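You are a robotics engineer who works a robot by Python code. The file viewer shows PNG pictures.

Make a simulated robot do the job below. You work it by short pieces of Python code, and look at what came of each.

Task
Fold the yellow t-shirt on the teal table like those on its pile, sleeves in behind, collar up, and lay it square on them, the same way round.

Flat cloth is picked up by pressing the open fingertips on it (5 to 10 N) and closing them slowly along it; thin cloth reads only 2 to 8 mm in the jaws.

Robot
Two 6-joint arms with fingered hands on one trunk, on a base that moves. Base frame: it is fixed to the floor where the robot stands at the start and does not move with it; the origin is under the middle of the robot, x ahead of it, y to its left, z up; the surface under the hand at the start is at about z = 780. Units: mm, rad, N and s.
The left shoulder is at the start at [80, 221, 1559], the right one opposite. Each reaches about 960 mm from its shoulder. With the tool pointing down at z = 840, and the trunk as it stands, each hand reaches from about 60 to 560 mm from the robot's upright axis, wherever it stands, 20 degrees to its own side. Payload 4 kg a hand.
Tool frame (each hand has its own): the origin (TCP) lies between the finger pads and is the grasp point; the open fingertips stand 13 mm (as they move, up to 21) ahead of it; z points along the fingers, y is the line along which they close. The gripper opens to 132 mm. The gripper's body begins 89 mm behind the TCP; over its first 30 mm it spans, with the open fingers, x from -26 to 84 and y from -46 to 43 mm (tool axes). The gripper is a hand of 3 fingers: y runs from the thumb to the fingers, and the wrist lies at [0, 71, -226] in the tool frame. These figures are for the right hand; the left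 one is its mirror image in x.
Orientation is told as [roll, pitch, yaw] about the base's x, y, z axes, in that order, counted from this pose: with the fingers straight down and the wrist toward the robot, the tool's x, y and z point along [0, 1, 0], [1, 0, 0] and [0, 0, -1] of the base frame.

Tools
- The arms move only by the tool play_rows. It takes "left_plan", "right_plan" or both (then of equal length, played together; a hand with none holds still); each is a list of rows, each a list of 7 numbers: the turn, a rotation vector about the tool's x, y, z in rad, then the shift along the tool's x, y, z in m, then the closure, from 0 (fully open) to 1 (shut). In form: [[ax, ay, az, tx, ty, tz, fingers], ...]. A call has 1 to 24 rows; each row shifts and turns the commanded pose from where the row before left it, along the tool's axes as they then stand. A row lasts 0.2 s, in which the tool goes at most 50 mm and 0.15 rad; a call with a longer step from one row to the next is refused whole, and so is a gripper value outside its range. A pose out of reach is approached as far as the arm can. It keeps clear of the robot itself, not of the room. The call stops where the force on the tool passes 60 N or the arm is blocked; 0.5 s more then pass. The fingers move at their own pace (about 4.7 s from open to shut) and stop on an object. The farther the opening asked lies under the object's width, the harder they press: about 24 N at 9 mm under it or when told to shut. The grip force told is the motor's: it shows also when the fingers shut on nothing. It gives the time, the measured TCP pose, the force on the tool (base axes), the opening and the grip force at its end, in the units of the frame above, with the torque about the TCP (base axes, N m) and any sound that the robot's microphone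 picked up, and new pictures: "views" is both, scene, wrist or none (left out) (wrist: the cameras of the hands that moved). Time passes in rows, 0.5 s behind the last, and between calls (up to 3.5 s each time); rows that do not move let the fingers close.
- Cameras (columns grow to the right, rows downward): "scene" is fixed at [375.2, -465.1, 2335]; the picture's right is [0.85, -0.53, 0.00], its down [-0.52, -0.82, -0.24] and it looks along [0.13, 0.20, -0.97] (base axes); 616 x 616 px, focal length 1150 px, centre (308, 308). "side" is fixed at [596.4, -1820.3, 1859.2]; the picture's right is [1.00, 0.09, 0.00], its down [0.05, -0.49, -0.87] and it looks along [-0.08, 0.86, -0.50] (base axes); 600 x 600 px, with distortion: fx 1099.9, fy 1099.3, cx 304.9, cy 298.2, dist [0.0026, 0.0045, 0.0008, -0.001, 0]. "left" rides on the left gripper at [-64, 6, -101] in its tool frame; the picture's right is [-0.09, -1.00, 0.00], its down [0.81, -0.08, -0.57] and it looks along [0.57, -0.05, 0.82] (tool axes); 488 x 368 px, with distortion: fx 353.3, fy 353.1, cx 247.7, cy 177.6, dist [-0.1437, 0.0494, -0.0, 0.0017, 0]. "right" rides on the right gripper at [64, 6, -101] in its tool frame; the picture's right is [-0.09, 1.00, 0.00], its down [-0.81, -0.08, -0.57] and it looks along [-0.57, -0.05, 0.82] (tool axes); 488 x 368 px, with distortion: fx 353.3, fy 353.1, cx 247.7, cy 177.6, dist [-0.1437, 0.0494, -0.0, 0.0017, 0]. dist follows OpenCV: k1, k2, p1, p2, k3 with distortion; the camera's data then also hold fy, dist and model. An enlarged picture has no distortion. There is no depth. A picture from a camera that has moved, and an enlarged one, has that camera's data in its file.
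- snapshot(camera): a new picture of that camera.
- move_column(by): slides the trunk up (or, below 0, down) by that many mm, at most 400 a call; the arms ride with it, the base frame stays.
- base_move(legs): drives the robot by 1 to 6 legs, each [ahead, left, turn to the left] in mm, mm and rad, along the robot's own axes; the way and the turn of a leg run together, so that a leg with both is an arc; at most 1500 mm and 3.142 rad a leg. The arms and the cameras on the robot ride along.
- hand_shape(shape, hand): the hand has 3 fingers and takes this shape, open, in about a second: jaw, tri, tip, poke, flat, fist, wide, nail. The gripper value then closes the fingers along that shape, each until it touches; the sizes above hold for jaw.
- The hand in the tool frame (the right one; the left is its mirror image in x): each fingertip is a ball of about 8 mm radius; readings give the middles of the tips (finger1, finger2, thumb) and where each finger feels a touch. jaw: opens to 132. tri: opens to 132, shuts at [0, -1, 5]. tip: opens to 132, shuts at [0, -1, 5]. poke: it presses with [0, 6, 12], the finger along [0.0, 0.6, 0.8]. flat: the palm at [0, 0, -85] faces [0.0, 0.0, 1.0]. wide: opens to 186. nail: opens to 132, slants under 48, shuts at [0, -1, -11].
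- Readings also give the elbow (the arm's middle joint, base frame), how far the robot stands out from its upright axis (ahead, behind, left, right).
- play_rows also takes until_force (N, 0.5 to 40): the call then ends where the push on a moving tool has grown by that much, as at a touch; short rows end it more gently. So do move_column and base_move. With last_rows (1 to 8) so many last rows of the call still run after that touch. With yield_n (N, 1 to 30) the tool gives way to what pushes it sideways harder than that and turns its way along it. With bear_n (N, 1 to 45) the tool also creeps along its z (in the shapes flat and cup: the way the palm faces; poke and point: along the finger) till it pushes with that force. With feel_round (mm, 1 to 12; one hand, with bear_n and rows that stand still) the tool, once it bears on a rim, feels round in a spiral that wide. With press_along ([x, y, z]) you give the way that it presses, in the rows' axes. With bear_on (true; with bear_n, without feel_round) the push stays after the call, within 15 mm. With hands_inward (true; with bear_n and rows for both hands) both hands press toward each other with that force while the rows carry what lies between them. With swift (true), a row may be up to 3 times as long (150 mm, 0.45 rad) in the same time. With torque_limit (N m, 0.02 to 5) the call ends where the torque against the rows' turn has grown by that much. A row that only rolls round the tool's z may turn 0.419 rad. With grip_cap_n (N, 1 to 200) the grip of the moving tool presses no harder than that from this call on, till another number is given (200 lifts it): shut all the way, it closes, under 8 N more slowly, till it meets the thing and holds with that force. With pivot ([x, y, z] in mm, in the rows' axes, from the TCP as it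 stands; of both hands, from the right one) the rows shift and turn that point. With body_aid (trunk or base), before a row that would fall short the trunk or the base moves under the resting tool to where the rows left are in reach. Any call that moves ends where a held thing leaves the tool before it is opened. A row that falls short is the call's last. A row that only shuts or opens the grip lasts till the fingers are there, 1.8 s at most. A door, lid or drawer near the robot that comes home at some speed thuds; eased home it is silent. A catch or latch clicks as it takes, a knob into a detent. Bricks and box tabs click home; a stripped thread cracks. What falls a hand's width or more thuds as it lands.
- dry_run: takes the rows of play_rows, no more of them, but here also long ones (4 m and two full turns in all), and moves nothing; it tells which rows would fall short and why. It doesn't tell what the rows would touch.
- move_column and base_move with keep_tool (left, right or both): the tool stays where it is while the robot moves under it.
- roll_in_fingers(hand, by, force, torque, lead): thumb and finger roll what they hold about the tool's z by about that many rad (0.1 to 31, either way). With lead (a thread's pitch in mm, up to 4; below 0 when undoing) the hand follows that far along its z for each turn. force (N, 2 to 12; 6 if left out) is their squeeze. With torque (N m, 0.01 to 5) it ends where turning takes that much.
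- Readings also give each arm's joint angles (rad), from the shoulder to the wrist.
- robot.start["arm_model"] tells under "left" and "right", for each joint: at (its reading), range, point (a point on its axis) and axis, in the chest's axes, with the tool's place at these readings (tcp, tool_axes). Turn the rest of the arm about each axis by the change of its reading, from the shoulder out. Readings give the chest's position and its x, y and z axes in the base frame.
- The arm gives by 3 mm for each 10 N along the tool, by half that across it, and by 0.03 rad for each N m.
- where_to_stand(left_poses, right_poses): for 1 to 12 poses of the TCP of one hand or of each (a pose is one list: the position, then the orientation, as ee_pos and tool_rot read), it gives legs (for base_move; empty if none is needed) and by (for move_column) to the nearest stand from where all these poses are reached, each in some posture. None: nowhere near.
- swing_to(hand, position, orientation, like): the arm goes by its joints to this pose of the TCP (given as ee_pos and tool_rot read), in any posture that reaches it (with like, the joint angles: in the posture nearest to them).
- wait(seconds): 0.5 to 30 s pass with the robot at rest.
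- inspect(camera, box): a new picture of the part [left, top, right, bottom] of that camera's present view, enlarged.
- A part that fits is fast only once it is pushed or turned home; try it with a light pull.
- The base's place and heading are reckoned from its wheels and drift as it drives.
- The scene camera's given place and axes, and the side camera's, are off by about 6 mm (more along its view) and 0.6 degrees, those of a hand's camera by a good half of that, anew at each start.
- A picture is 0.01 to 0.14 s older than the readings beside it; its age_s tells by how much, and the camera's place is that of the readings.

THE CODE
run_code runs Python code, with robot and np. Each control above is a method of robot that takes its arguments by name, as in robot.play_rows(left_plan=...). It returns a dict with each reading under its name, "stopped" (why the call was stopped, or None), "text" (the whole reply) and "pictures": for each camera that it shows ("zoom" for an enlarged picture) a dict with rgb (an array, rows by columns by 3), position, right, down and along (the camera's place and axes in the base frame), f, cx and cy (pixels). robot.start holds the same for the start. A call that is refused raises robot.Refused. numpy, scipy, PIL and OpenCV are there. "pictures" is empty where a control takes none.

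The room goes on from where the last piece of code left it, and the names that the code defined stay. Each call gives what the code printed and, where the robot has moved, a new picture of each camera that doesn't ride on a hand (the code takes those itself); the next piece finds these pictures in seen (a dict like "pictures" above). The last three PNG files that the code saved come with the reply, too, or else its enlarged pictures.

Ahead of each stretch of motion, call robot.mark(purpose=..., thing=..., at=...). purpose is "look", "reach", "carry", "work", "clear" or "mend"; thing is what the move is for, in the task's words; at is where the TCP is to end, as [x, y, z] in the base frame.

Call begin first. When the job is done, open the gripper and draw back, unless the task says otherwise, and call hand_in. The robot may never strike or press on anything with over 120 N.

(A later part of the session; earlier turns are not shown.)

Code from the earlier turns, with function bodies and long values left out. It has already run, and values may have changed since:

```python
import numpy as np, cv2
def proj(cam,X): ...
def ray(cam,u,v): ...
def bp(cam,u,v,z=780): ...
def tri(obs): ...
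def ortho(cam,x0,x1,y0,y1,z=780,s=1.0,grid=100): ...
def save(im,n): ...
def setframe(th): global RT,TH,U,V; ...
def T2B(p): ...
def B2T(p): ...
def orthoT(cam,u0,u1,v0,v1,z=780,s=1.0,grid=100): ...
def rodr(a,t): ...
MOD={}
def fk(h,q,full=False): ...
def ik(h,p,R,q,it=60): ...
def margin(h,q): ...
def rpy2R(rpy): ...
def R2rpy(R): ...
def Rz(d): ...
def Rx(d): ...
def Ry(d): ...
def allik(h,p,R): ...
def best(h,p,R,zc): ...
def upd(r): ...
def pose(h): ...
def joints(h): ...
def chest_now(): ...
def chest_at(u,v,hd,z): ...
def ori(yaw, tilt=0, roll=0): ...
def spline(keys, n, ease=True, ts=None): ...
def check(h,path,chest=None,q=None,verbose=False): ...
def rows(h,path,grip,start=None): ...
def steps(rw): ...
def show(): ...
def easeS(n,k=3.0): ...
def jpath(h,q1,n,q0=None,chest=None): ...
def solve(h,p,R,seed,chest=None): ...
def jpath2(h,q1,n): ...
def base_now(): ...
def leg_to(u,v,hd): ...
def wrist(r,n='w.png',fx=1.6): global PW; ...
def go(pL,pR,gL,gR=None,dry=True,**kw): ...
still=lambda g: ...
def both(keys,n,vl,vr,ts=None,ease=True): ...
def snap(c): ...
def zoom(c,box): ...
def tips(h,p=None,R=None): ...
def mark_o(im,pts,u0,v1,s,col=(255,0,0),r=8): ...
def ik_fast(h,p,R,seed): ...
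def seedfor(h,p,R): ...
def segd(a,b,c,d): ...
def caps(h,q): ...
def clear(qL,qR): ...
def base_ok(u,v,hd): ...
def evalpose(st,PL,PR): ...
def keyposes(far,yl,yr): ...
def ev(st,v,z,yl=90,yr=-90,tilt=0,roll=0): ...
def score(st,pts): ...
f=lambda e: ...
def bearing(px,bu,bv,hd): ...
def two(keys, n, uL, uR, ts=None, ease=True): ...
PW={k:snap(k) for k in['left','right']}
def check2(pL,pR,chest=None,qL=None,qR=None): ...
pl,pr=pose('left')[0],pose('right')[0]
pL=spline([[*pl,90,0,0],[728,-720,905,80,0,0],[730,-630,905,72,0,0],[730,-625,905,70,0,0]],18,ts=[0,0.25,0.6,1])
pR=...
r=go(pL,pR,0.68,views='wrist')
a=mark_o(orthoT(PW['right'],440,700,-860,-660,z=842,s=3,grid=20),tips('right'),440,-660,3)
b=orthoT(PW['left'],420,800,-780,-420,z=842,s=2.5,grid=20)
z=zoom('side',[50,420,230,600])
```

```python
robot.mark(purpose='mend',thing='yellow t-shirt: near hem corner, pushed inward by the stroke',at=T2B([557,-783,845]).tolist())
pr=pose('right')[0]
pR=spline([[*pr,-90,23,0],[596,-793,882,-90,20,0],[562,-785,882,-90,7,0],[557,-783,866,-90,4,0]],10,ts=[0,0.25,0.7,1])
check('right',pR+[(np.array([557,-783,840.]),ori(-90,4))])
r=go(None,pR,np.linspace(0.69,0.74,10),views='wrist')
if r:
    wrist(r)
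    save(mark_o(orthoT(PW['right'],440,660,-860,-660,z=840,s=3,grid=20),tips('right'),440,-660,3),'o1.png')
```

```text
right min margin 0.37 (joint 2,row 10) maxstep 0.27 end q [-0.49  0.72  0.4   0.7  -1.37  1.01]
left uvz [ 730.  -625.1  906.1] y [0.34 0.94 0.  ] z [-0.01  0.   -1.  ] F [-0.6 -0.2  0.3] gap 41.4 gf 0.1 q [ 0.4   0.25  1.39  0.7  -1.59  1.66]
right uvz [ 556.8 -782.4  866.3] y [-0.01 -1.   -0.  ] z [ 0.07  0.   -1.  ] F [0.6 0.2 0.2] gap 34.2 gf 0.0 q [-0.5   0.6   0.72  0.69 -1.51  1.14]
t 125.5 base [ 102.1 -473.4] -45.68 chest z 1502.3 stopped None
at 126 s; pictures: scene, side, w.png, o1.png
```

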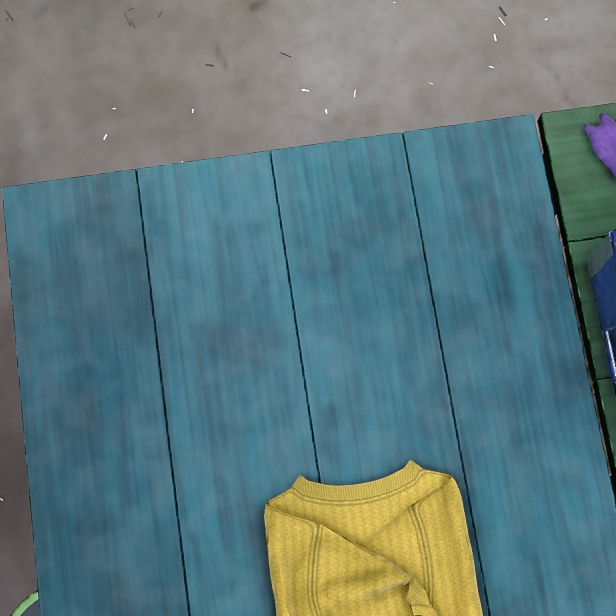

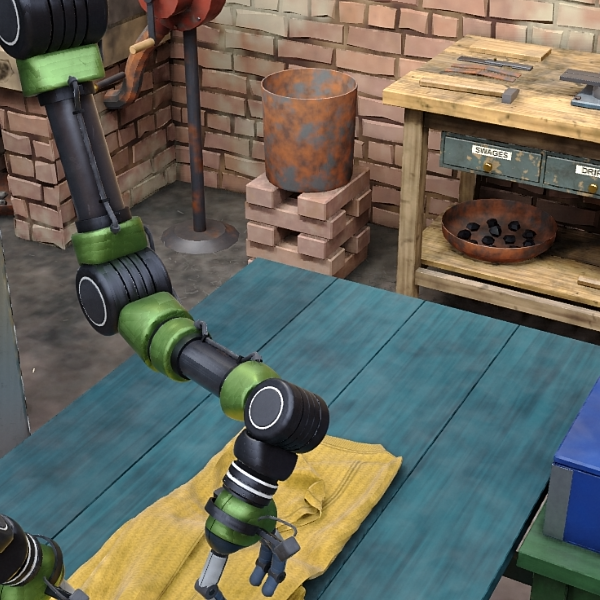

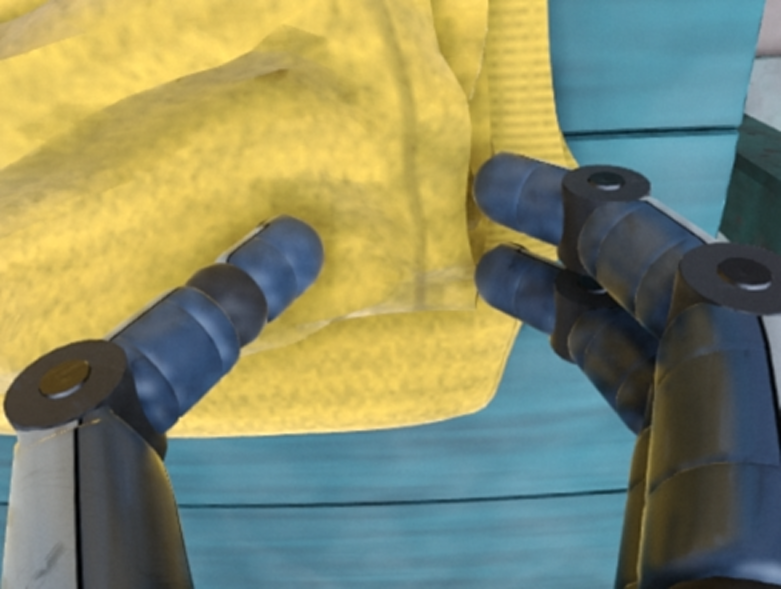

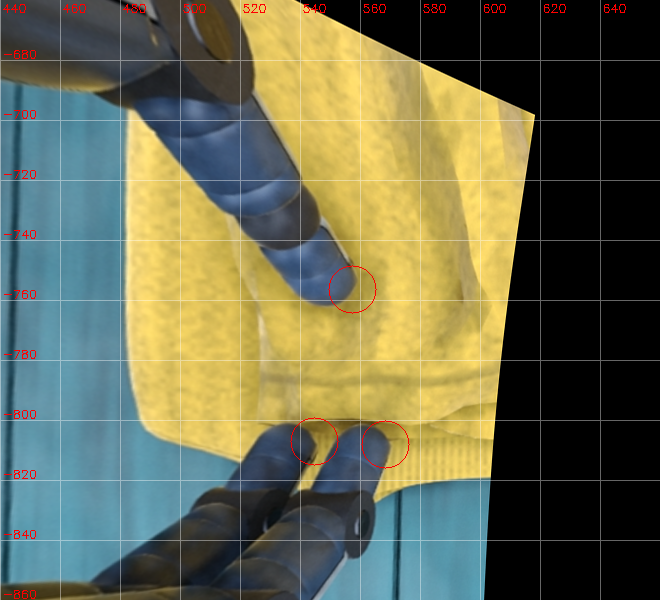

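```python
pr=pose('right')[0]
pR=spline([[*pr,-90,4,0],[549,-783,849,-90,4,0]],3)
r=go(None,pR,0.74)
g=np.r_[[0.74]*5,np.linspace(0.77,1,9),1]
rw=[[0,0,0,0,(-0.0011 if 5<=i<14 else 0),0,float(x)] for i,x in enumerate(g)]
r=upd(robot.play_rows(right_plan=rw,bear_n=5,views='wrist'));show();wrist(r)
```

```text
left uvz [ 730.1 -625.   906.1] y [0.34 0.94 0.  ] z [-0.01  0.   -1.  ] F [-0.4 -0.3  0.4] gap 41.4 gf 0.1 q [ 0.4   0.25  1.39  0.7  -1.59  1.66]
right uvz [ 549.4 -782.8  848.8] y [ 0. -1.  0.] z [ 0.07 -0.   -1.  ] F [0.8 0.4 1.1] gap 34.2 gf 0.0 q [-0.49  0.6   0.66  0.68 -1.47  1.09]
t 126.6 base [ 102.1 -473.4] -45.68 chest z 1502.3 stopped None
left uvz [ 730.  -625.1  906.2] y [0.34 0.94 0.  ] z [-0.01  0.   -1.  ] F [-0.6 -0.1  0.4] gap 41.4 gf 0.1 q [ 0.4   0.25  1.39  0.7  -1.59  1.66]
right uvz [ 550.2 -773.4  833. ] y [ 0. -1.  0.] z [ 0.07 -0.   -1.  ] F [-0.1 -0.1  0.9] gap 9.5 gf 24.2 q [-0.51  0.64  0.55  0.69 -1.4   1.06]
t 130.2 base [ 102.1 -473.4] -45.68 chest z 1502.3 stopped None
at 130 s; pictures: scene, side, w.png
```

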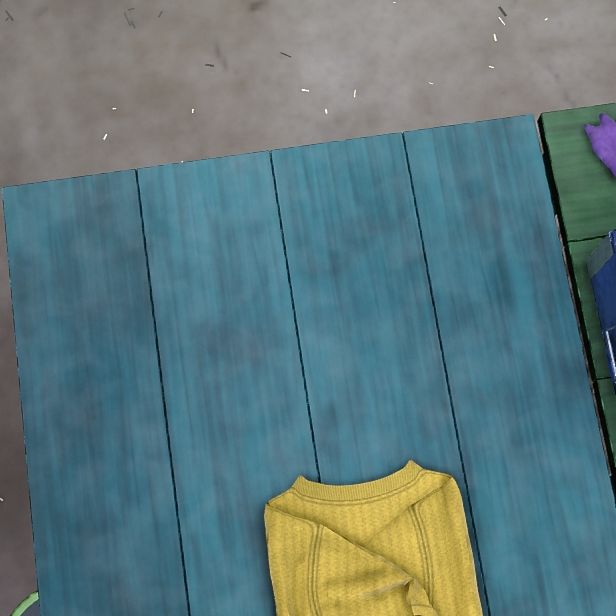

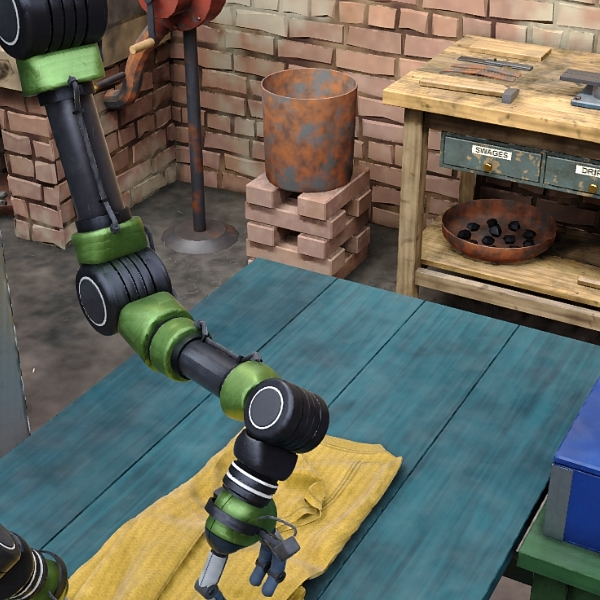

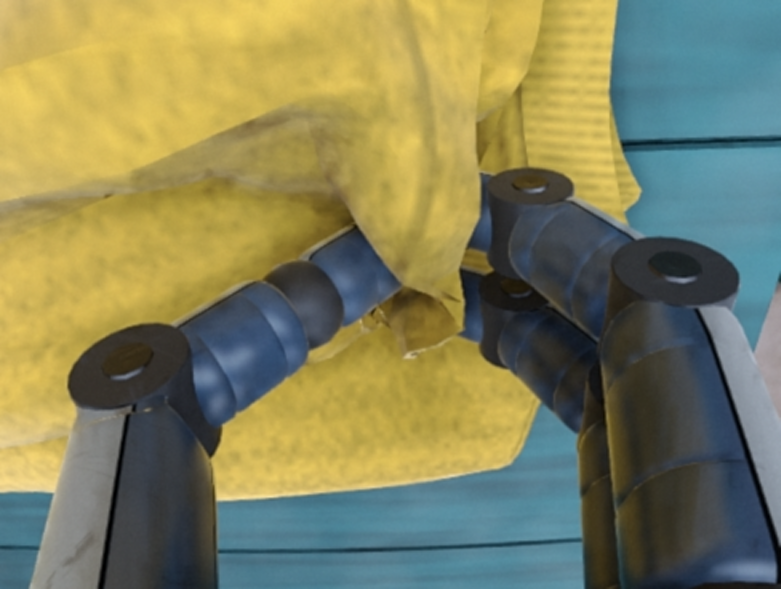

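```python
pr=pose('right')[0]
pR=spline([[*pr,-90,4,0],[544,-774,852,-90,3,0],[515,-777,857,-90,0,0],[497,-778,853,-90,0,0]],10,ts=[0,0.3,0.72,1])
r=go(None,pR,1.0,views='wrist')
PW={k:snap(k) for k in['left','right']};wrist({'pictures':PW})
save(orthoT(PW['left'],420,800,-780,-420,z=842,s=2.5,grid=20),'o2.png')
z=zoom('side',[50,420,230,600]);save(z['rgb'],'z.png')
```

```text
left uvz [ 730.2 -625.1  906.1] y [0.34 0.94 0.  ] z [-0.01  0.   -1.  ] F [-0.4 -0.2  0.5] gap 41.4 gf 0.0 q [ 0.4   0.25  1.39  0.7  -1.59  1.66]
right uvz [ 497.  -777.2  853.5] y [-0. -1. -0.] z [-0.  0. -1.] F [0.9 0.8 0. ] gap 8.7 gf 23.8 q [-0.48  0.44  0.96  0.66 -1.63  1.22]
t 136.6 base [ 102.1 -473.4] -45.68 chest z 1502.3 stopped None
at 137 s; pictures: scene, side, w.png, o2.png, z.png
```

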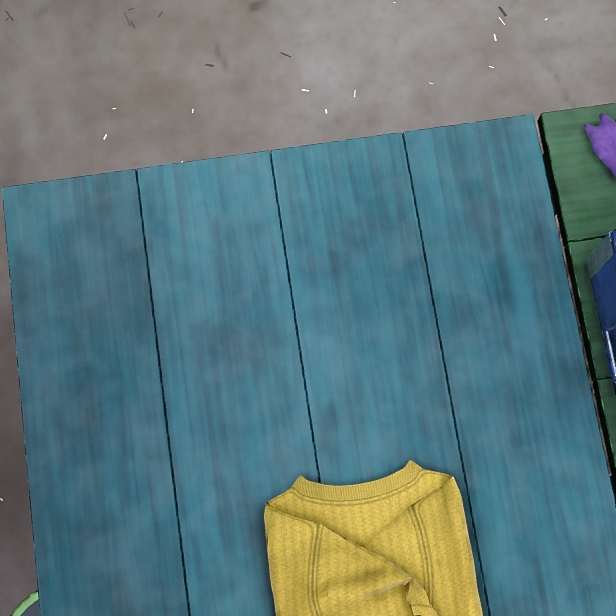

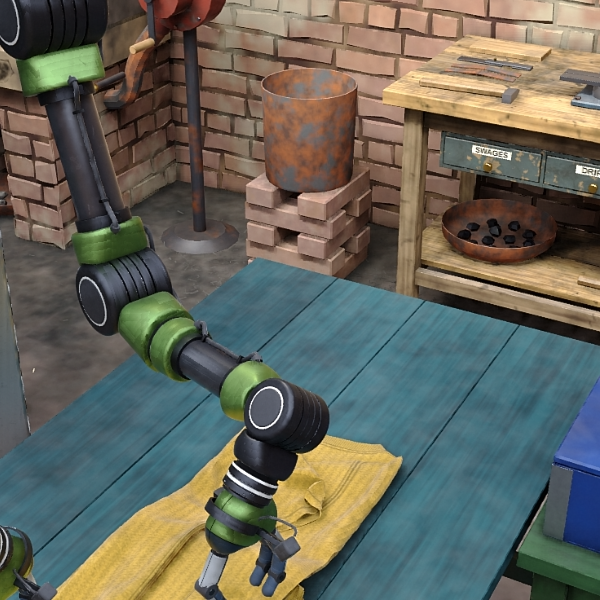

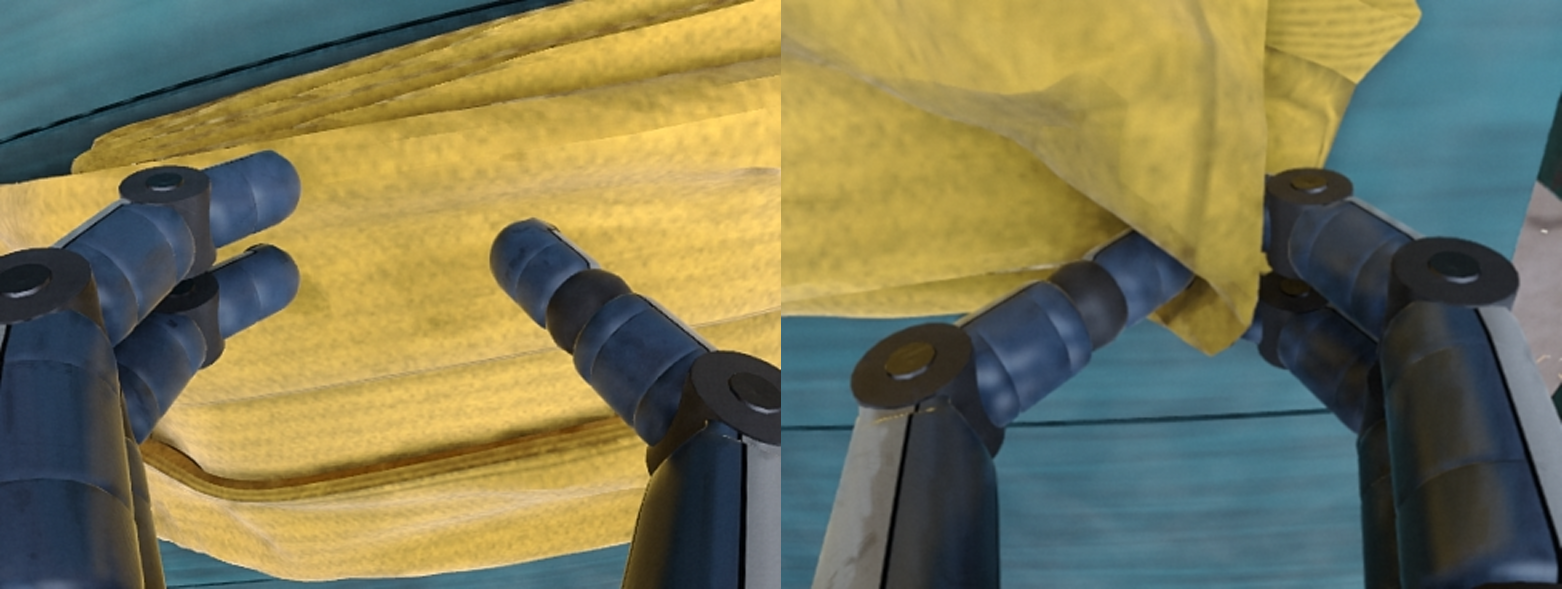

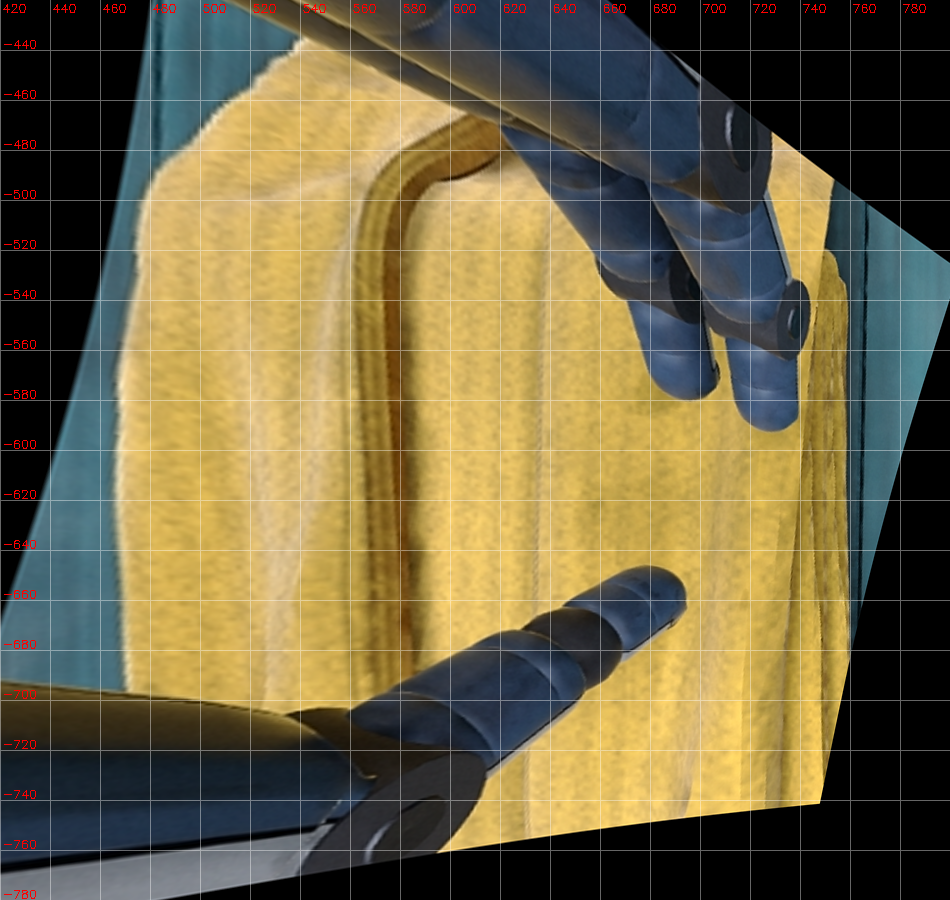

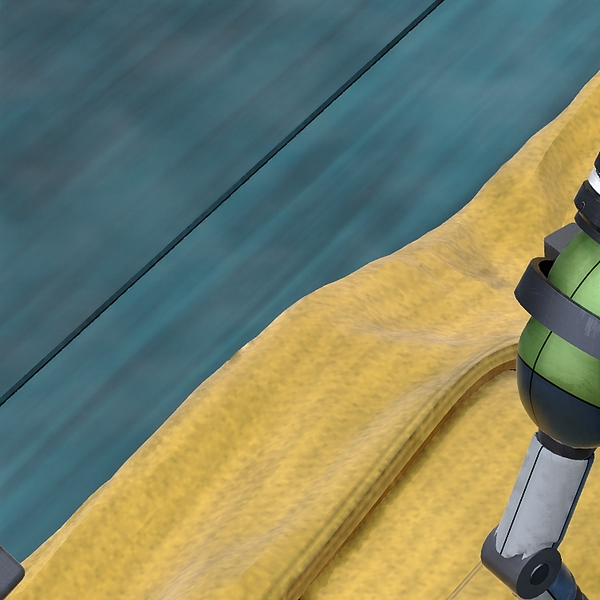

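```python
robot.mark(purpose='clear',thing='yellow t-shirt: let go of the hem corner',at=T2B([497,-808,900]).tolist())
pr=pose('right')[0]
pR=spline([[*pr,-90,0,0],[498,-790,855,-90,0,0],[498,-806,870,-90,0,0],[498,-800,900,-92,0,0]],12,ts=[0,0.45,0.75,1],ease=False)
r=go(None,pR,np.r_[np.linspace(0.9,0.72,5),[0.72]*7],views='wrist');wrist(r)
save(orthoT(PW['right'],420,620,-880,-660,z=840,s=3,grid=20),'o1.png')
# plan the last fold in the model
UFs,UNs=729,505
def ev2(st,v,z,yl,yr,tilt,roll): return evalpose(st,((UFs,v,z),ori(yl,tilt,roll)),((UNs,v,z),ori(yr,tilt,roll)))
def sc2(st,pts):
    s=1e9
    for p in pts:
        e=ev2(st,*p)
        if not e: return -1
        s=min(s,e[0]*150,e[1])
    return round(s)
up=[(-172,800,90,-90,0,0),(-250,900,90,-95,4,0),(-350,1000,90,-105,10,0),(-460,1105,92,-112,15,0)]
for pause in [(-500,1115,92,-112,15,0),(-540,1100,92,-112,15,2),(-570,1075,92,-110,14,4)]:
    dn=[pause,(-650,1000,90,-104,9,10),(-720,932,90,-98,4,18),(-778,882,90,-94,0,25)]
    for zc in [1502,1525]:
        C=sorted([(sc2((u,v,hd,zc),up+[pause]),u,v,hd) for u in[90,110,125] for v in[-200,-230,-260,-290] for hd in[-35,-30,-25,-20,-15]],reverse=True)[:3]
        B=sorted([(sc2((u,v,hd,zc),dn),u,v,hd,round(base_ok(u,v,hd))) for u in[90,105,120] for v in[-420,-445,-470,-495] for hd in[-55,-50,-45,-40] if base_ok(u,v,hd)>35],reverse=True)[:3]
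        print(pause[:2],zc,C,B)
```

```text
left uvz [ 730.  -625.   906.2] y [0.34 0.94 0.  ] z [-0.01  0.   -1.  ] F [-0.3  0.2  0.5] gap 41.4 gf 0.0 q [ 0.4   0.25  1.38  0.7  -1.59  1.65]
right uvz [ 497.  -800.7  900.3] y [-0.03 -1.    0.  ] z [ 0. -0. -1.] F [ 0.1  0.6 -0.5] gap 37.0 gf 0.0 q [-0.44  0.42  1.13  0.67 -1.75  1.3 ]
t 139.6 base [ 102.1 -473.4] -45.68 chest z 1502.3 stopped None
(-500, 1115) 1502 [(33, 90, -260, -20), (31, 110, -260, -20), (31, 90, -290, -15)] [(-1, 120, -420, -40, 84), (-1, 120, -420, -45, 92), (-1, 120, -420, -50, 103)]
(-500, 1115) 1525 [(41, 90, -260, -20), (39, 110, -260, -20), (37, 125, -260, -20)] [(-1, 120, -420, -40, 84), (-1, 120, -420, -45, 92), (-1, 120, -420, -50, 103)]
(-540, 1100) 1502 [(31, 90, -290, -15), (29, 90, -260, -20), (28, 90, -230, -30)] [(-1, 120, -420, -40, 84), (-1, 120, -420, -45, 92), (-1, 120, -420, -50, 103)]
(-540, 1100) 1525 [(37, 110, -290, -15), (36, 90, -260, -20), (34, 110, -260, -20)] [(-1, 120, -420, -40, 84), (-1, 120, -420, -45, 92), (-1, 120, -420, -50, 103)]
(-570, 1075) 1502 [(28, 90, -290, -15), (26, 110, -290, -15), (26, 90, -260, -25)] [(-1, 120, -420, -40, 84), (-1, 120, -420, -45, 92), (-1, 120, -420, -50, 103)]
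(-570, 1075) 1525 [(33, 110, -290, -15), (31, 125, -290, -15), (31, 110, -260, -25)] [(-1, 120, -420, -40, 84), (-1, 120, -420, -45, 92), (-1, 120, -420, -50, 103)]
at 140 s; pictures: scene, side, w.png, o1.png
```

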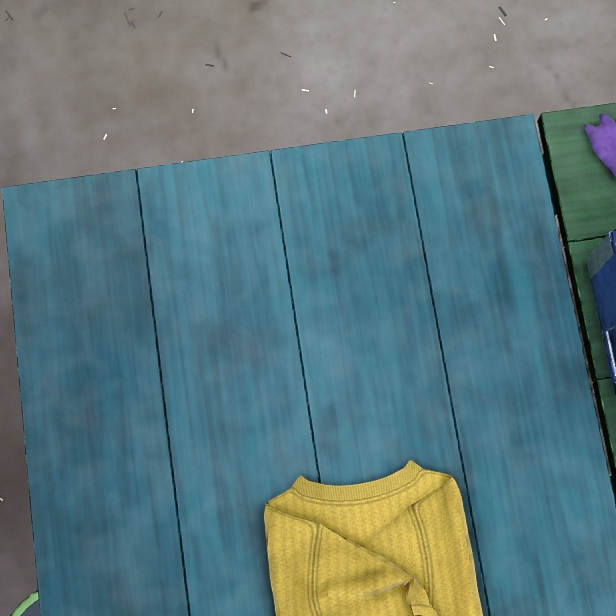

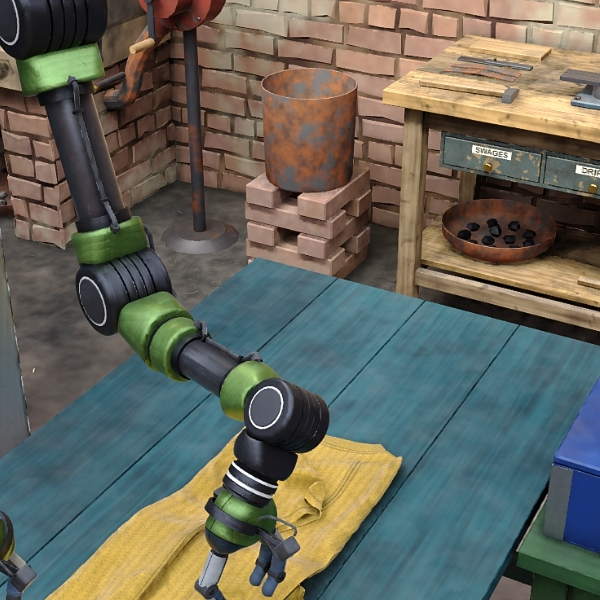

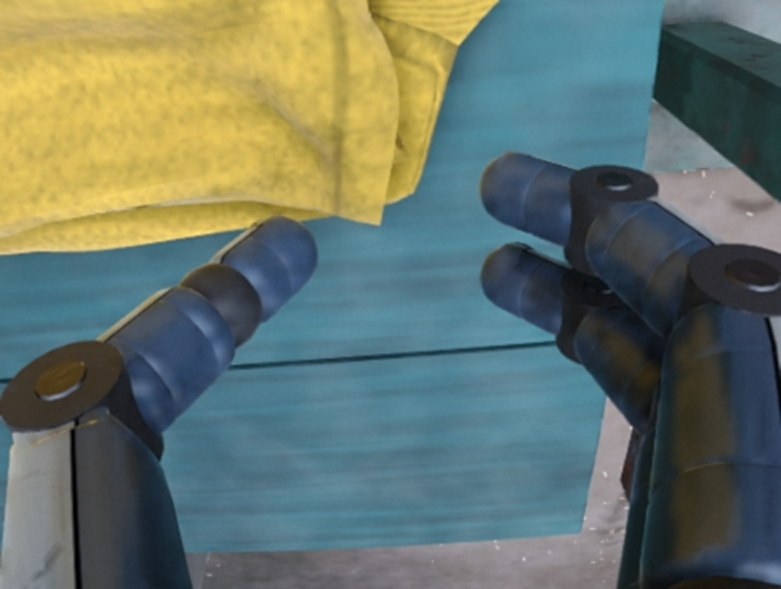

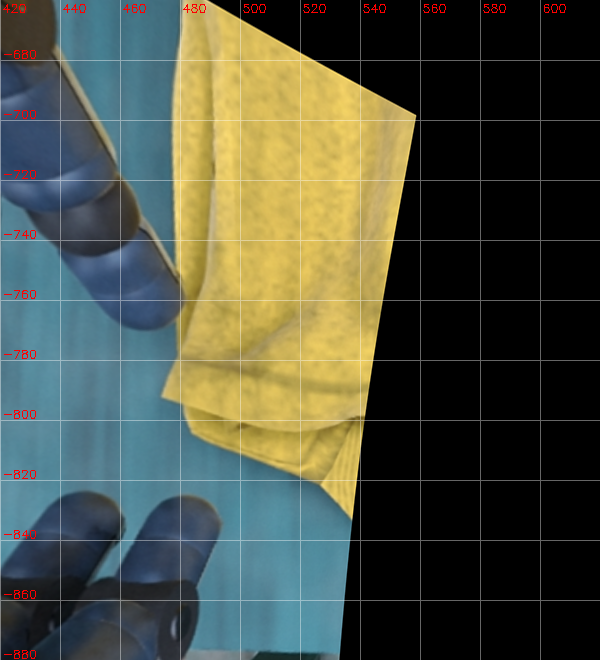

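```python
def one(h,st,p,R,lim=712):
    c,Rc=chest_at(*st);pp=Rc.T@(np.array(p,float)-c);RR=Rc.T@R
    w=pp+RR@np.array([0,71,-226.]);d=np.linalg.norm(w-MOD[h]['pt'][1])
    if d>lim: return None
    return ik_fast(h,pp,RR,seedfor(h,pp,RR))
for st in [(105,-475,-45,1502),(100,-495,-45,1502),(105,-490,-52,1502),(105,-475,-45,1460)]:
    print(st,round(base_ok(*st[:3])))
    for h,u,yaws in [('left',723,[90,105]),('right',499,[-90,-105])]:
        for yaw in yaws:
            for tilt in [0,15]:
                o=[]
                for roll in [0,15,30,45]:
                    q=one(h,st,(u,-778,882),ori(yaw,tilt,roll));o.append(' -- ' if q is None else '%.2f(%d)'%(margin(h,q).min(),margin(h,q).argmin()))
                print('  ',h,yaw,tilt,o)
    for pause in [(-540,1100,92,-112,15,0),(-570,1075,92,-110,14,4),(-600,1045,90,-108,14,6),(-650,1000,90,-104,9,10)]:
        print('  ',pause,f(ev2(st,*pause)) if callable(f) else None)
```

```text
(105, -475, -45, 1502) 54
   left 90 0 ['0.92(4)', '0.76(5)', ' -- ', ' -- ']
   left 90 15 ['0.93(5)', '0.77(5)', '0.66(5)', ' -- ']
   left 105 0 ['0.62(5)', '0.46(5)', ' -- ', ' -- ']
   left 105 15 ['0.60(5)', '0.45(5)', '0.35(5)', ' -- ']
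   right -90 0 ['0.30(4)', '0.24(4)', ' -- ', ' -- ']
   right -90 15 ['0.42(4)', '0.33(4)', '0.25(4)', ' -- ']
   right -105 0 ['0.44(4)', '0.36(4)', '0.31(4)', ' -- ']
   right -105 15 ['0.57(4)', '0.47(4)', '0.38(4)', ' -- ']
   (-540, 1100, 92, -112, 15, 0) (0.26, 6)
   (-570, 1075, 92, -110, 14, 4) (0.32, 19)
   (-600, 1045, 90, -108, 14, 6) (0.4, 35)
   (-650, 1000, 90, -104, 9, 10) (0.42, 59)
(100, -495, -45, 1502) 42
   left 90 0 ['0.89(4)', '0.79(5)', '0.51(2)', ' -- ']
   left 90 15 ['0.97(5)', '0.80(5)', '0.69(5)', ' -- ']
   left 105 0 ['0.66(5)', '0.49(5)', '0.37(5)', ' -- ']
   left 105 15 ['0.64(5)', '0.49(5)', '0.39(5)', ' -- ']
   right -90 0 ['0.32(4)', '0.26(4)', ' -- ', ' -- ']
   right -90 15 ['0.45(4)', '0.36(4)', '0.28(4)', ' -- ']
   right -105 0 ['0.46(4)', '0.39(4)', '0.33(4)', ' -- ']
   right -105 15 ['0.60(4)', '0.51(4)', '0.41(4)', ' -- ']
   (-540, 1100, 92, -112, 15, 0) (0.24, -5)
   (-570, 1075, 92, -110, 14, 4) (0.3, 9)
   (-600, 1045, 90, -108, 14, 6) (0.37, 25)
   (-650, 1000, 90, -104, 9, 10) (0.45, 49)
(105, -490, -52, 1502) 61
   left 90 0 ['0.85(4)', '0.77(4)', '0.66(5)', ' -- ']
   left 90 15 ['0.97(5)', '0.80(5)', '0.70(5)', '0.57(2)']
   left 105 0 ['0.65(5)', '0.49(5)', '0.38(5)', ' -- ']
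   left 105 15 ['0.65(5)', '0.50(5)', '0.41(5)', '0.32(5)']
   right -90 0 ['0.35(4)', '0.30(4)', ' -- ', ' -- ']
   right -90 15 ['0.46(4)', '0.37(4)', '0.30(4)', ' -- ']
   right -105 0 ['0.48(4)', '0.41(4)', ' -- ', ' -- ']
   right -105 15 ['0.60(4)', '0.51(4)', '0.42(4)', ' -- ']
   (-540, 1100, 92, -112, 15, 0) (0.2, -14)
   (-570, 1075, 92, -110, 14, 4) (0.27, 1)
   (-600, 1045, 90, -108, 14, 6) (0.35, 17)
   (-650, 1000, 90, -104, 9, 10) (0.42, 43)
(105, -475, -45, 1460) 54
   left 90 0 ['0.81(4)', '0.71(5)', '0.62(5)', ' -- ']
   left 90 15 ['0.87(5)', '0.74(5)', '0.66(5)', ' -- ']
   left 105 0 ['0.56(5)', '0.43(5)', '0.35(5)', ' -- ']
   left 105 15 ['0.55(5)', '0.45(5)', '0.39(5)', '0.30(5)']
   right -90 0 ['0.20(4)', '0.14(4)', '0.10(4)', ' -- ']
   right -90 15 ['0.33(4)', '0.26(4)', '0.19(4)', '0.11(4)']
   right -105 0 ['0.34(4)', '0.28(4)', '0.22(4)', ' -- ']
   right -105 15 ['0.48(4)', '0.41(4)', '0.33(4)', '0.24(4)']
   (-540, 1100, 92, -112, 15, 0) (0.16, 2)
   (-570, 1075, 92, -110, 14, 4) (0.21, 13)
   (-600, 1045, 90, -108, 14, 6) (0.29, 29)
   (-650, 1000, 90, -104, 9, 10) (0.35, 52)
at 140 s; pictures: none, as the robot has not moved
```

```python
pause=(-585,1060,91,-109,14,5)
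for C in [(105,-275,-21,1502),(105,-260,-23,1502),(100,-285,-17,1502),(110,-270,-18,1502)]:
    print(C,[f(ev2(C,*p)) for p in up+[(-520,1110,92,-112,15,2),pause]])
C=(104,-275,-19)
p,hd=base_now();Rr=Rz(hd-C[2])
def pre(t): return np.r_[p+Rr[:2,:2]@(np.array(t[:2])-C[:2]),t[2]]
aL=pre([729,-185,900]);aR=pre([503,-182,900]);print(aL,aR)
pl,pr=pose('left')[0],pose('right')[0]
pL=spline([[*pl,70,0,0],[*aL,90+hd-C[2],0,0]],10)
pR=spline([[*pr,-92,0,0],[*aR,-90+hd-C[2],0,0]],10)
print(check2(pL,pR)[:2])
robot.mark(purpose='reach',thing='yellow t-shirt: both shoulder corners',at=T2B([729,-170,797]).tolist())
r=go(pL,pR,0.73)
if r:
    r=upd(robot.base_move(legs=[leg_to(*C)]));show()
    PW={k:snap(k) for k in['left','right']};wrist({'pictures':PW})
    z=zoom('side',[220,370,440,590]);save(z['rgb'],'z.png')
```

```text
(105, -275, -21, 1502) [(0.65, 24), (0.56, 29), (0.54, 44), (0.29, 75), (0.22, 91), (0.17, 92)]
(105, -260, -23, 1502) [(0.66, 27), (0.57, 33), (0.55, 49), (0.3, 79), (0.2, 94), (0.15, 92)]
(100, -285, -17, 1502) [(0.68, 27), (0.57, 31), (0.55, 43), (0.25, 72), (0.23, 89), (0.17, 92)]
(110, -270, -18, 1502) [(0.67, 30), (0.58, 35), (0.53, 49), (0.24, 79), (0.2, 94), (0.14, 92)]
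[ 700.94 -673.68  900.  ] [ 500.36 -569.51  900.  ]
(0.27, 6)
left uvz [ 701.  -673.1  899.5] y [0.45 0.89 0.01] z [ 0.01  0.   -1.  ] F [-0.1  0.2  0.2] gap 36.4 gf 0.0 q [ 0.28  0.26  1.36  0.69 -1.57  1.63]
right uvz [ 500.8 -569.5  900.6] y [-0.45 -0.89 -0.  ] z [ 0.  0. -1.] F [ 0.2  0.1 -0.5] gap 36.4 gf 0.1 q [-0.91  0.24  1.38  0.61 -1.25  2.06]
t 142.0 base [ 102.1 -473.4] -45.68 chest z 1502.3 stopped None
left uvz [ 728.6 -176.4  899.7] y [-0.01  1.    0.  ] z [ 0.  0. -1.] F [-0.5  0.7  1.2] gap 36.4 gf 0.1 q [ 0.29  0.26  1.36  0.69 -1.57  1.63]
right uvz [ 502.6 -175.5  900.5] y [ 0.01 -1.   -0.  ] z [-0.  0. -1.] F [-0.1  0.5 -0.3] gap 36.4 gf 0.1 q [-0.91  0.24  1.38  0.61 -1.25  2.06]
t 144.3 base [ 102.9 -274.7] -18.7 chest z 1502.3 stopped None
at 144 s; pictures: scene, side, w.png, z.png
```

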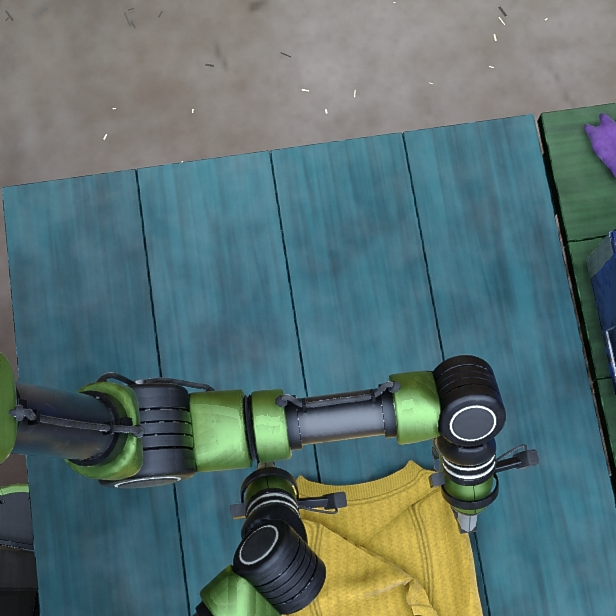

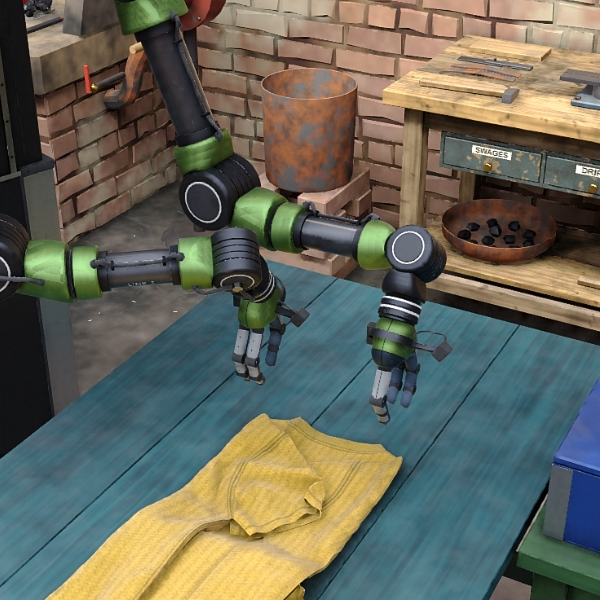

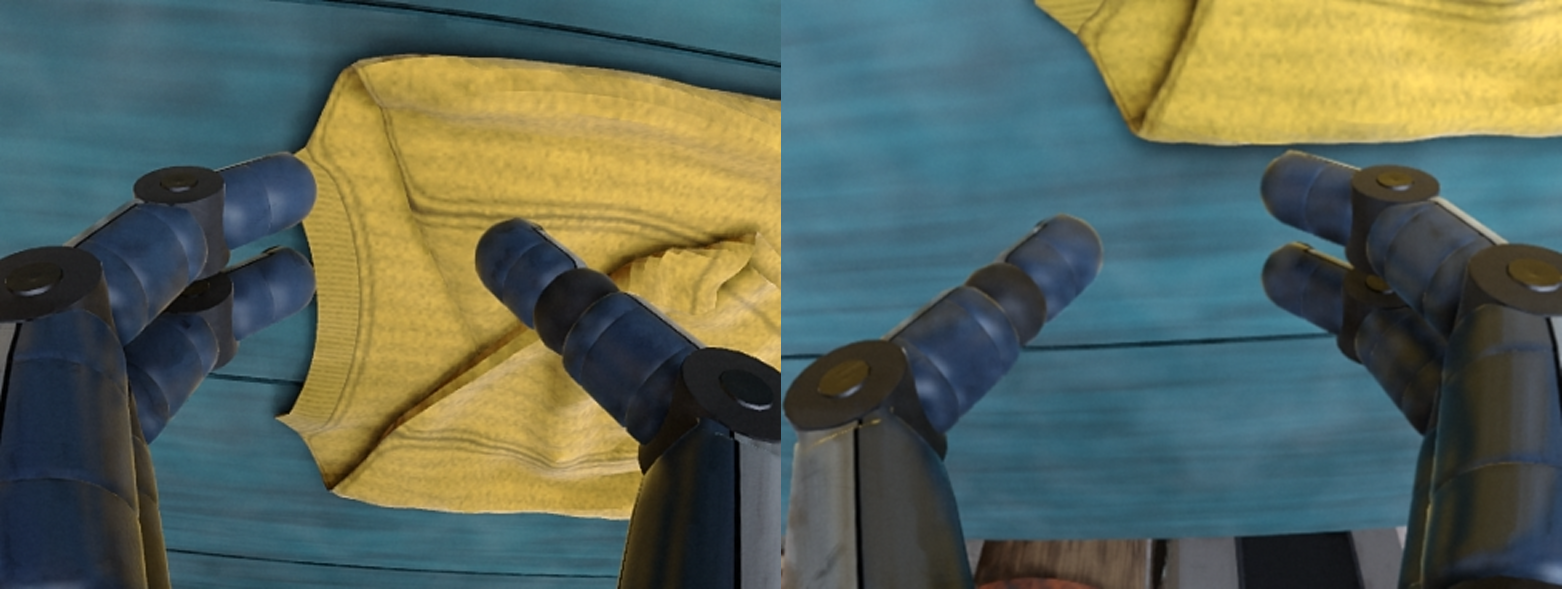

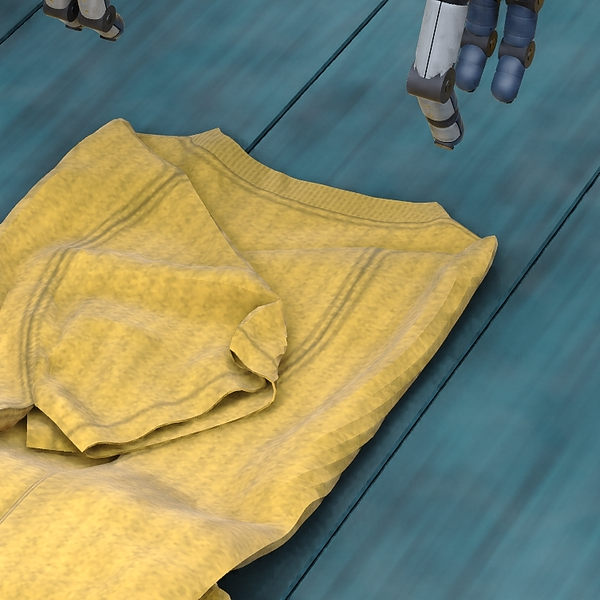

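```python
L_,R_=PW['left'],PW['right']
print('near corner',[np.round(B2T(X)) if i==0 else X for i,X in enumerate(tri([(L_,330/1.6,489/1.6),(R_,(1138-781)/1.6,137/1.6)]))])
print('near collar base',[np.round(B2T(X)) if i==0 else X for i,X in enumerate(tri([(L_,303/1.6,437/1.6),(R_,(1078-781)/1.6,35/1.6)]))])
print('near corner side',[np.round(B2T(X)) if i==0 else X for i,X in enumerate(tri([(z,122,119),(R_,(1138-781)/1.6,137/1.6)]))])
print('far corner',[np.round(B2T(X)) if i==0 else X for i,X in enumerate(tri([(L_,354/1.6,63/1.6),(z,496,237)]))])
a=mark_o(orthoT(L_,640,790,-260,-100,z=792,s=4,grid=20),tips('left'),640,-100,4)
b=mark_o(orthoT(R_,440,590,-260,-100,z=792,s=4,grid=20),tips('right'),440,-100,4)
save(np.hstack([b,a]),'o1.png')
```

```text
near corner [array([ 492., -159.,  795.]), [array([0.1, 0. ]), array([-0.,  0.])]]
near collar base [array([ 530., -142.,  787.]), [array([-0.3,  0.1]), array([ 0.5, -0.1])]]
near corner side [array([ 491., -158.,  787.]), [array([-3.2, -1.1]), array([-1.3, -3.3])]]
far corner [array([ 743., -159.,  791.]), [array([-0.2, -1.1]), array([-0.9, -0.2])]]
at 144 s; pictures: o1.png
```

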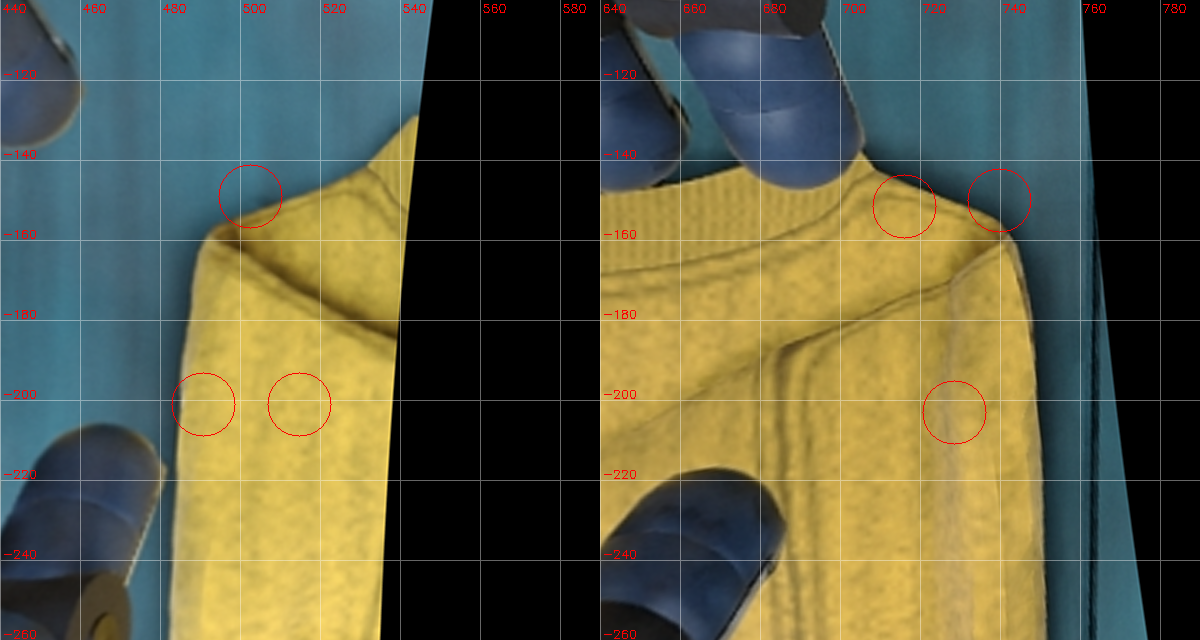

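```python
pl,pr=pose('left')[0],pose('right')[0]
pL=spline([[*pl,90,0,0],[727,-165,835,90,0,0],[727,-164,800,90,0,0]],8,ts=[0,0.6,1])
pR=spline([[*pr,-90,0,0],[508,-165,835,-90,0,0],[508,-164,800,-90,0,0]],8,ts=[0,0.6,1])
print(check2(pL,pR)[:2])
r=go(pL,pR,0.73)
if r:
    g=np.r_[[0.73]*5,np.linspace(0.76,1,9),1]
    mk=lambda s:[[0,0,0,0,(s*0.0014 if 5<=i<14 else 0),0,float(x)] for i,x in enumerate(g)]
    r=upd(robot.play_rows(left_plan=mk(-1),right_plan=mk(1),bear_n=6,views='wrist'));show();wrist(r)
    z=zoom('side',[220,350,440,570]);save(z['rgb'],'z.png')
```

```text
(0.45, 8)
left uvz [ 727.6 -165.5  799.6] y [0. 1. 0.] z [ 0.  0. -1.] F [-0.4  0.   1. ] gap 36.4 gf 0.1 q [ 0.31  0.33  0.96  0.71 -1.34  1.39]
right uvz [ 508.7 -165.7  800.2] y [ 0. -1. -0.] z [ 0.  0. -1.] F [0.  0.2 0.5] gap 36.4 gf 0.0 q [-0.93  0.35  0.92  0.7  -0.96  1.84]
t 146.2 base [ 103.  -274.9] -18.7 chest z 1502.3 stopped None
left uvz [ 728.1 -177.1  794.8] y [0. 1. 0.] z [ 0.  0. -1.] F [-0.9  2.3  7.8] gap 10.1 gf 24.4 q [ 0.29  0.35  0.92  0.72 -1.31  1.39]
right uvz [ 508.9 -176.8  794.3] y [ 0. -1. -0.] z [ 0.  0. -1.] F [-0.3  2.4  5.6] gap 10.4 gf 23.8 q [-0.91  0.34  0.92  0.72 -0.96  1.81]
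t 149.5 base [ 103.  -274.9] -18.7 chest z 1502.4 stopped None
at 150 s; pictures: scene, side, w.png, z.png
```

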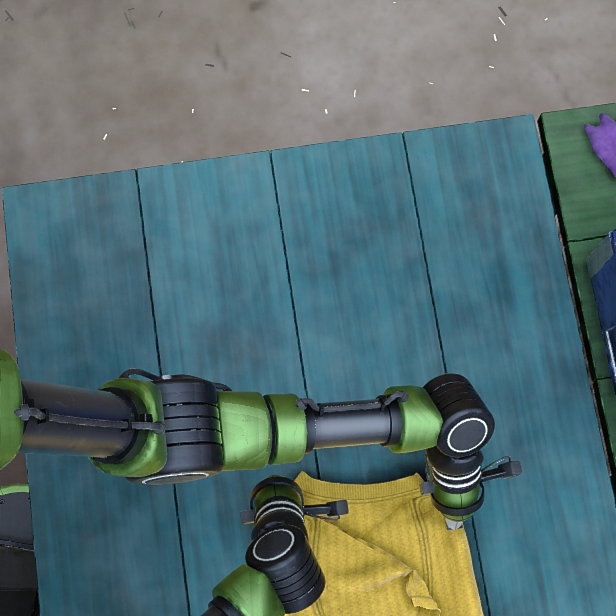

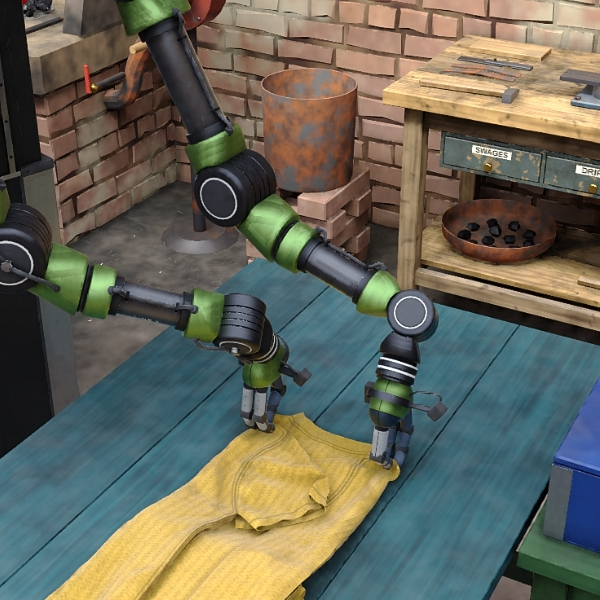

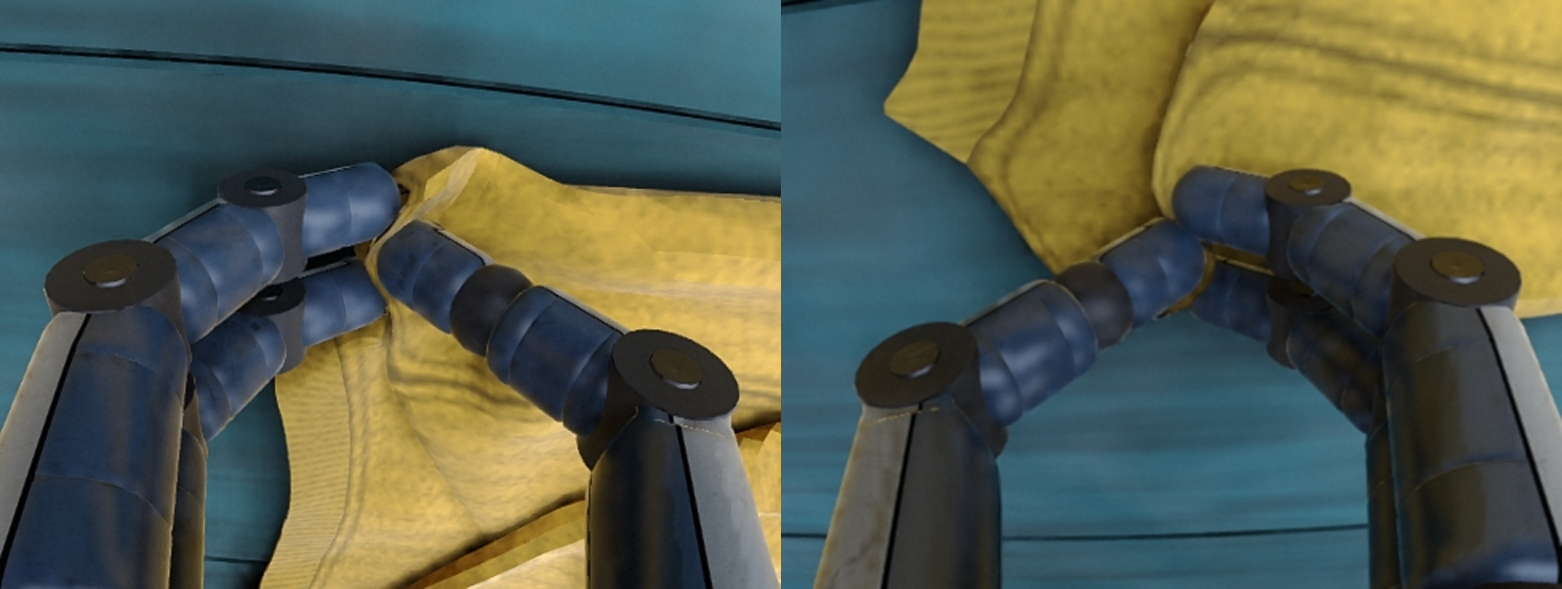

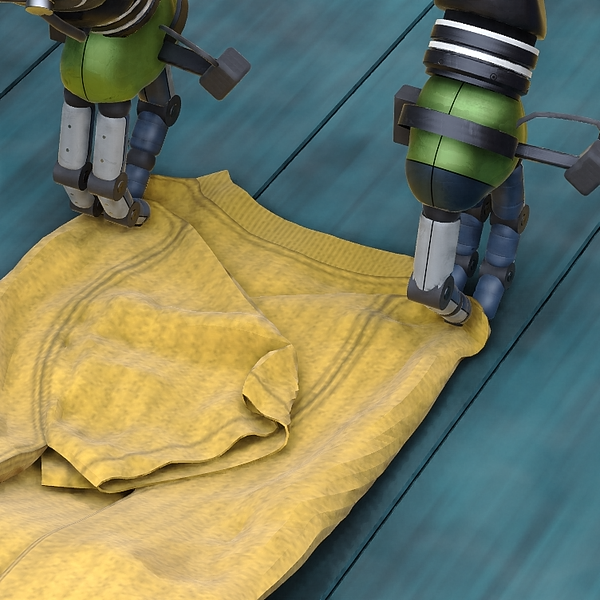

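```python
show()
robot.mark(purpose='work',thing='yellow t-shirt: fold the collar half over the hem half on the pile',at=T2B([723,-778,882]).tolist())
pl,pr=pose('left')[0],pose('right')[0]
k=[(-177,795,90,-90,0,0),(-187,838,90,-91,1,0),(-243,903,90,-95,4,0),(-335,1000,90,-104,9,0)]
pL,pR=two(k,16,728.5,508,ts=[0,0.17,0.5,1])
print(check2(pL,pR)[:2])
r=go(pL,pR,1.0,views='wrist')
if r:
    wrist(r)
    z=zoom('side',[140,340,400,600]);save(z['rgb'],'z.png')
```

```text
left uvz [ 728.1 -177.1  794.8] y [0. 1. 0.] z [ 0.  0. -1.] F [-0.9  2.3  7.8] gap 10.1 gf 24.4 q [ 0.29  0.35  0.92  0.72 -1.31  1.39]
right uvz [ 508.9 -176.8  794.3] y [ 0. -1. -0.] z [ 0.  0. -1.] F [-0.3  2.4  5.6] gap 10.4 gf 23.8 q [-0.91  0.34  0.92  0.72 -0.96  1.81]
t 149.5 base [ 103.  -274.9] -18.7 chest z 1502.4 stopped None
(0.53, 27)
left uvz [ 727.9 -336.5  997.2] y [ 0.  1. -0.] z [ 0.15 -0.   -0.99] F [-0.2  0.5 -0.5] gap 8.4 gf 23.8 q [-0.05  0.27  1.61  0.59 -1.48  1.96]
right uvz [ 508.3 -335.5  998.1] y [-0.24 -0.97 -0.03] z [ 0.15 -0.   -0.99] F [-0.3  0.3 -0.5] gap 7.8 gf 23.6 q [-0.62 -0.02  1.98  0.55 -1.44  2.13]
t 154.0 base [ 103.  -274.9] -18.7 chest z 1502.3 stopped None
at 154 s; pictures: scene, side, w.png, z.png
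```

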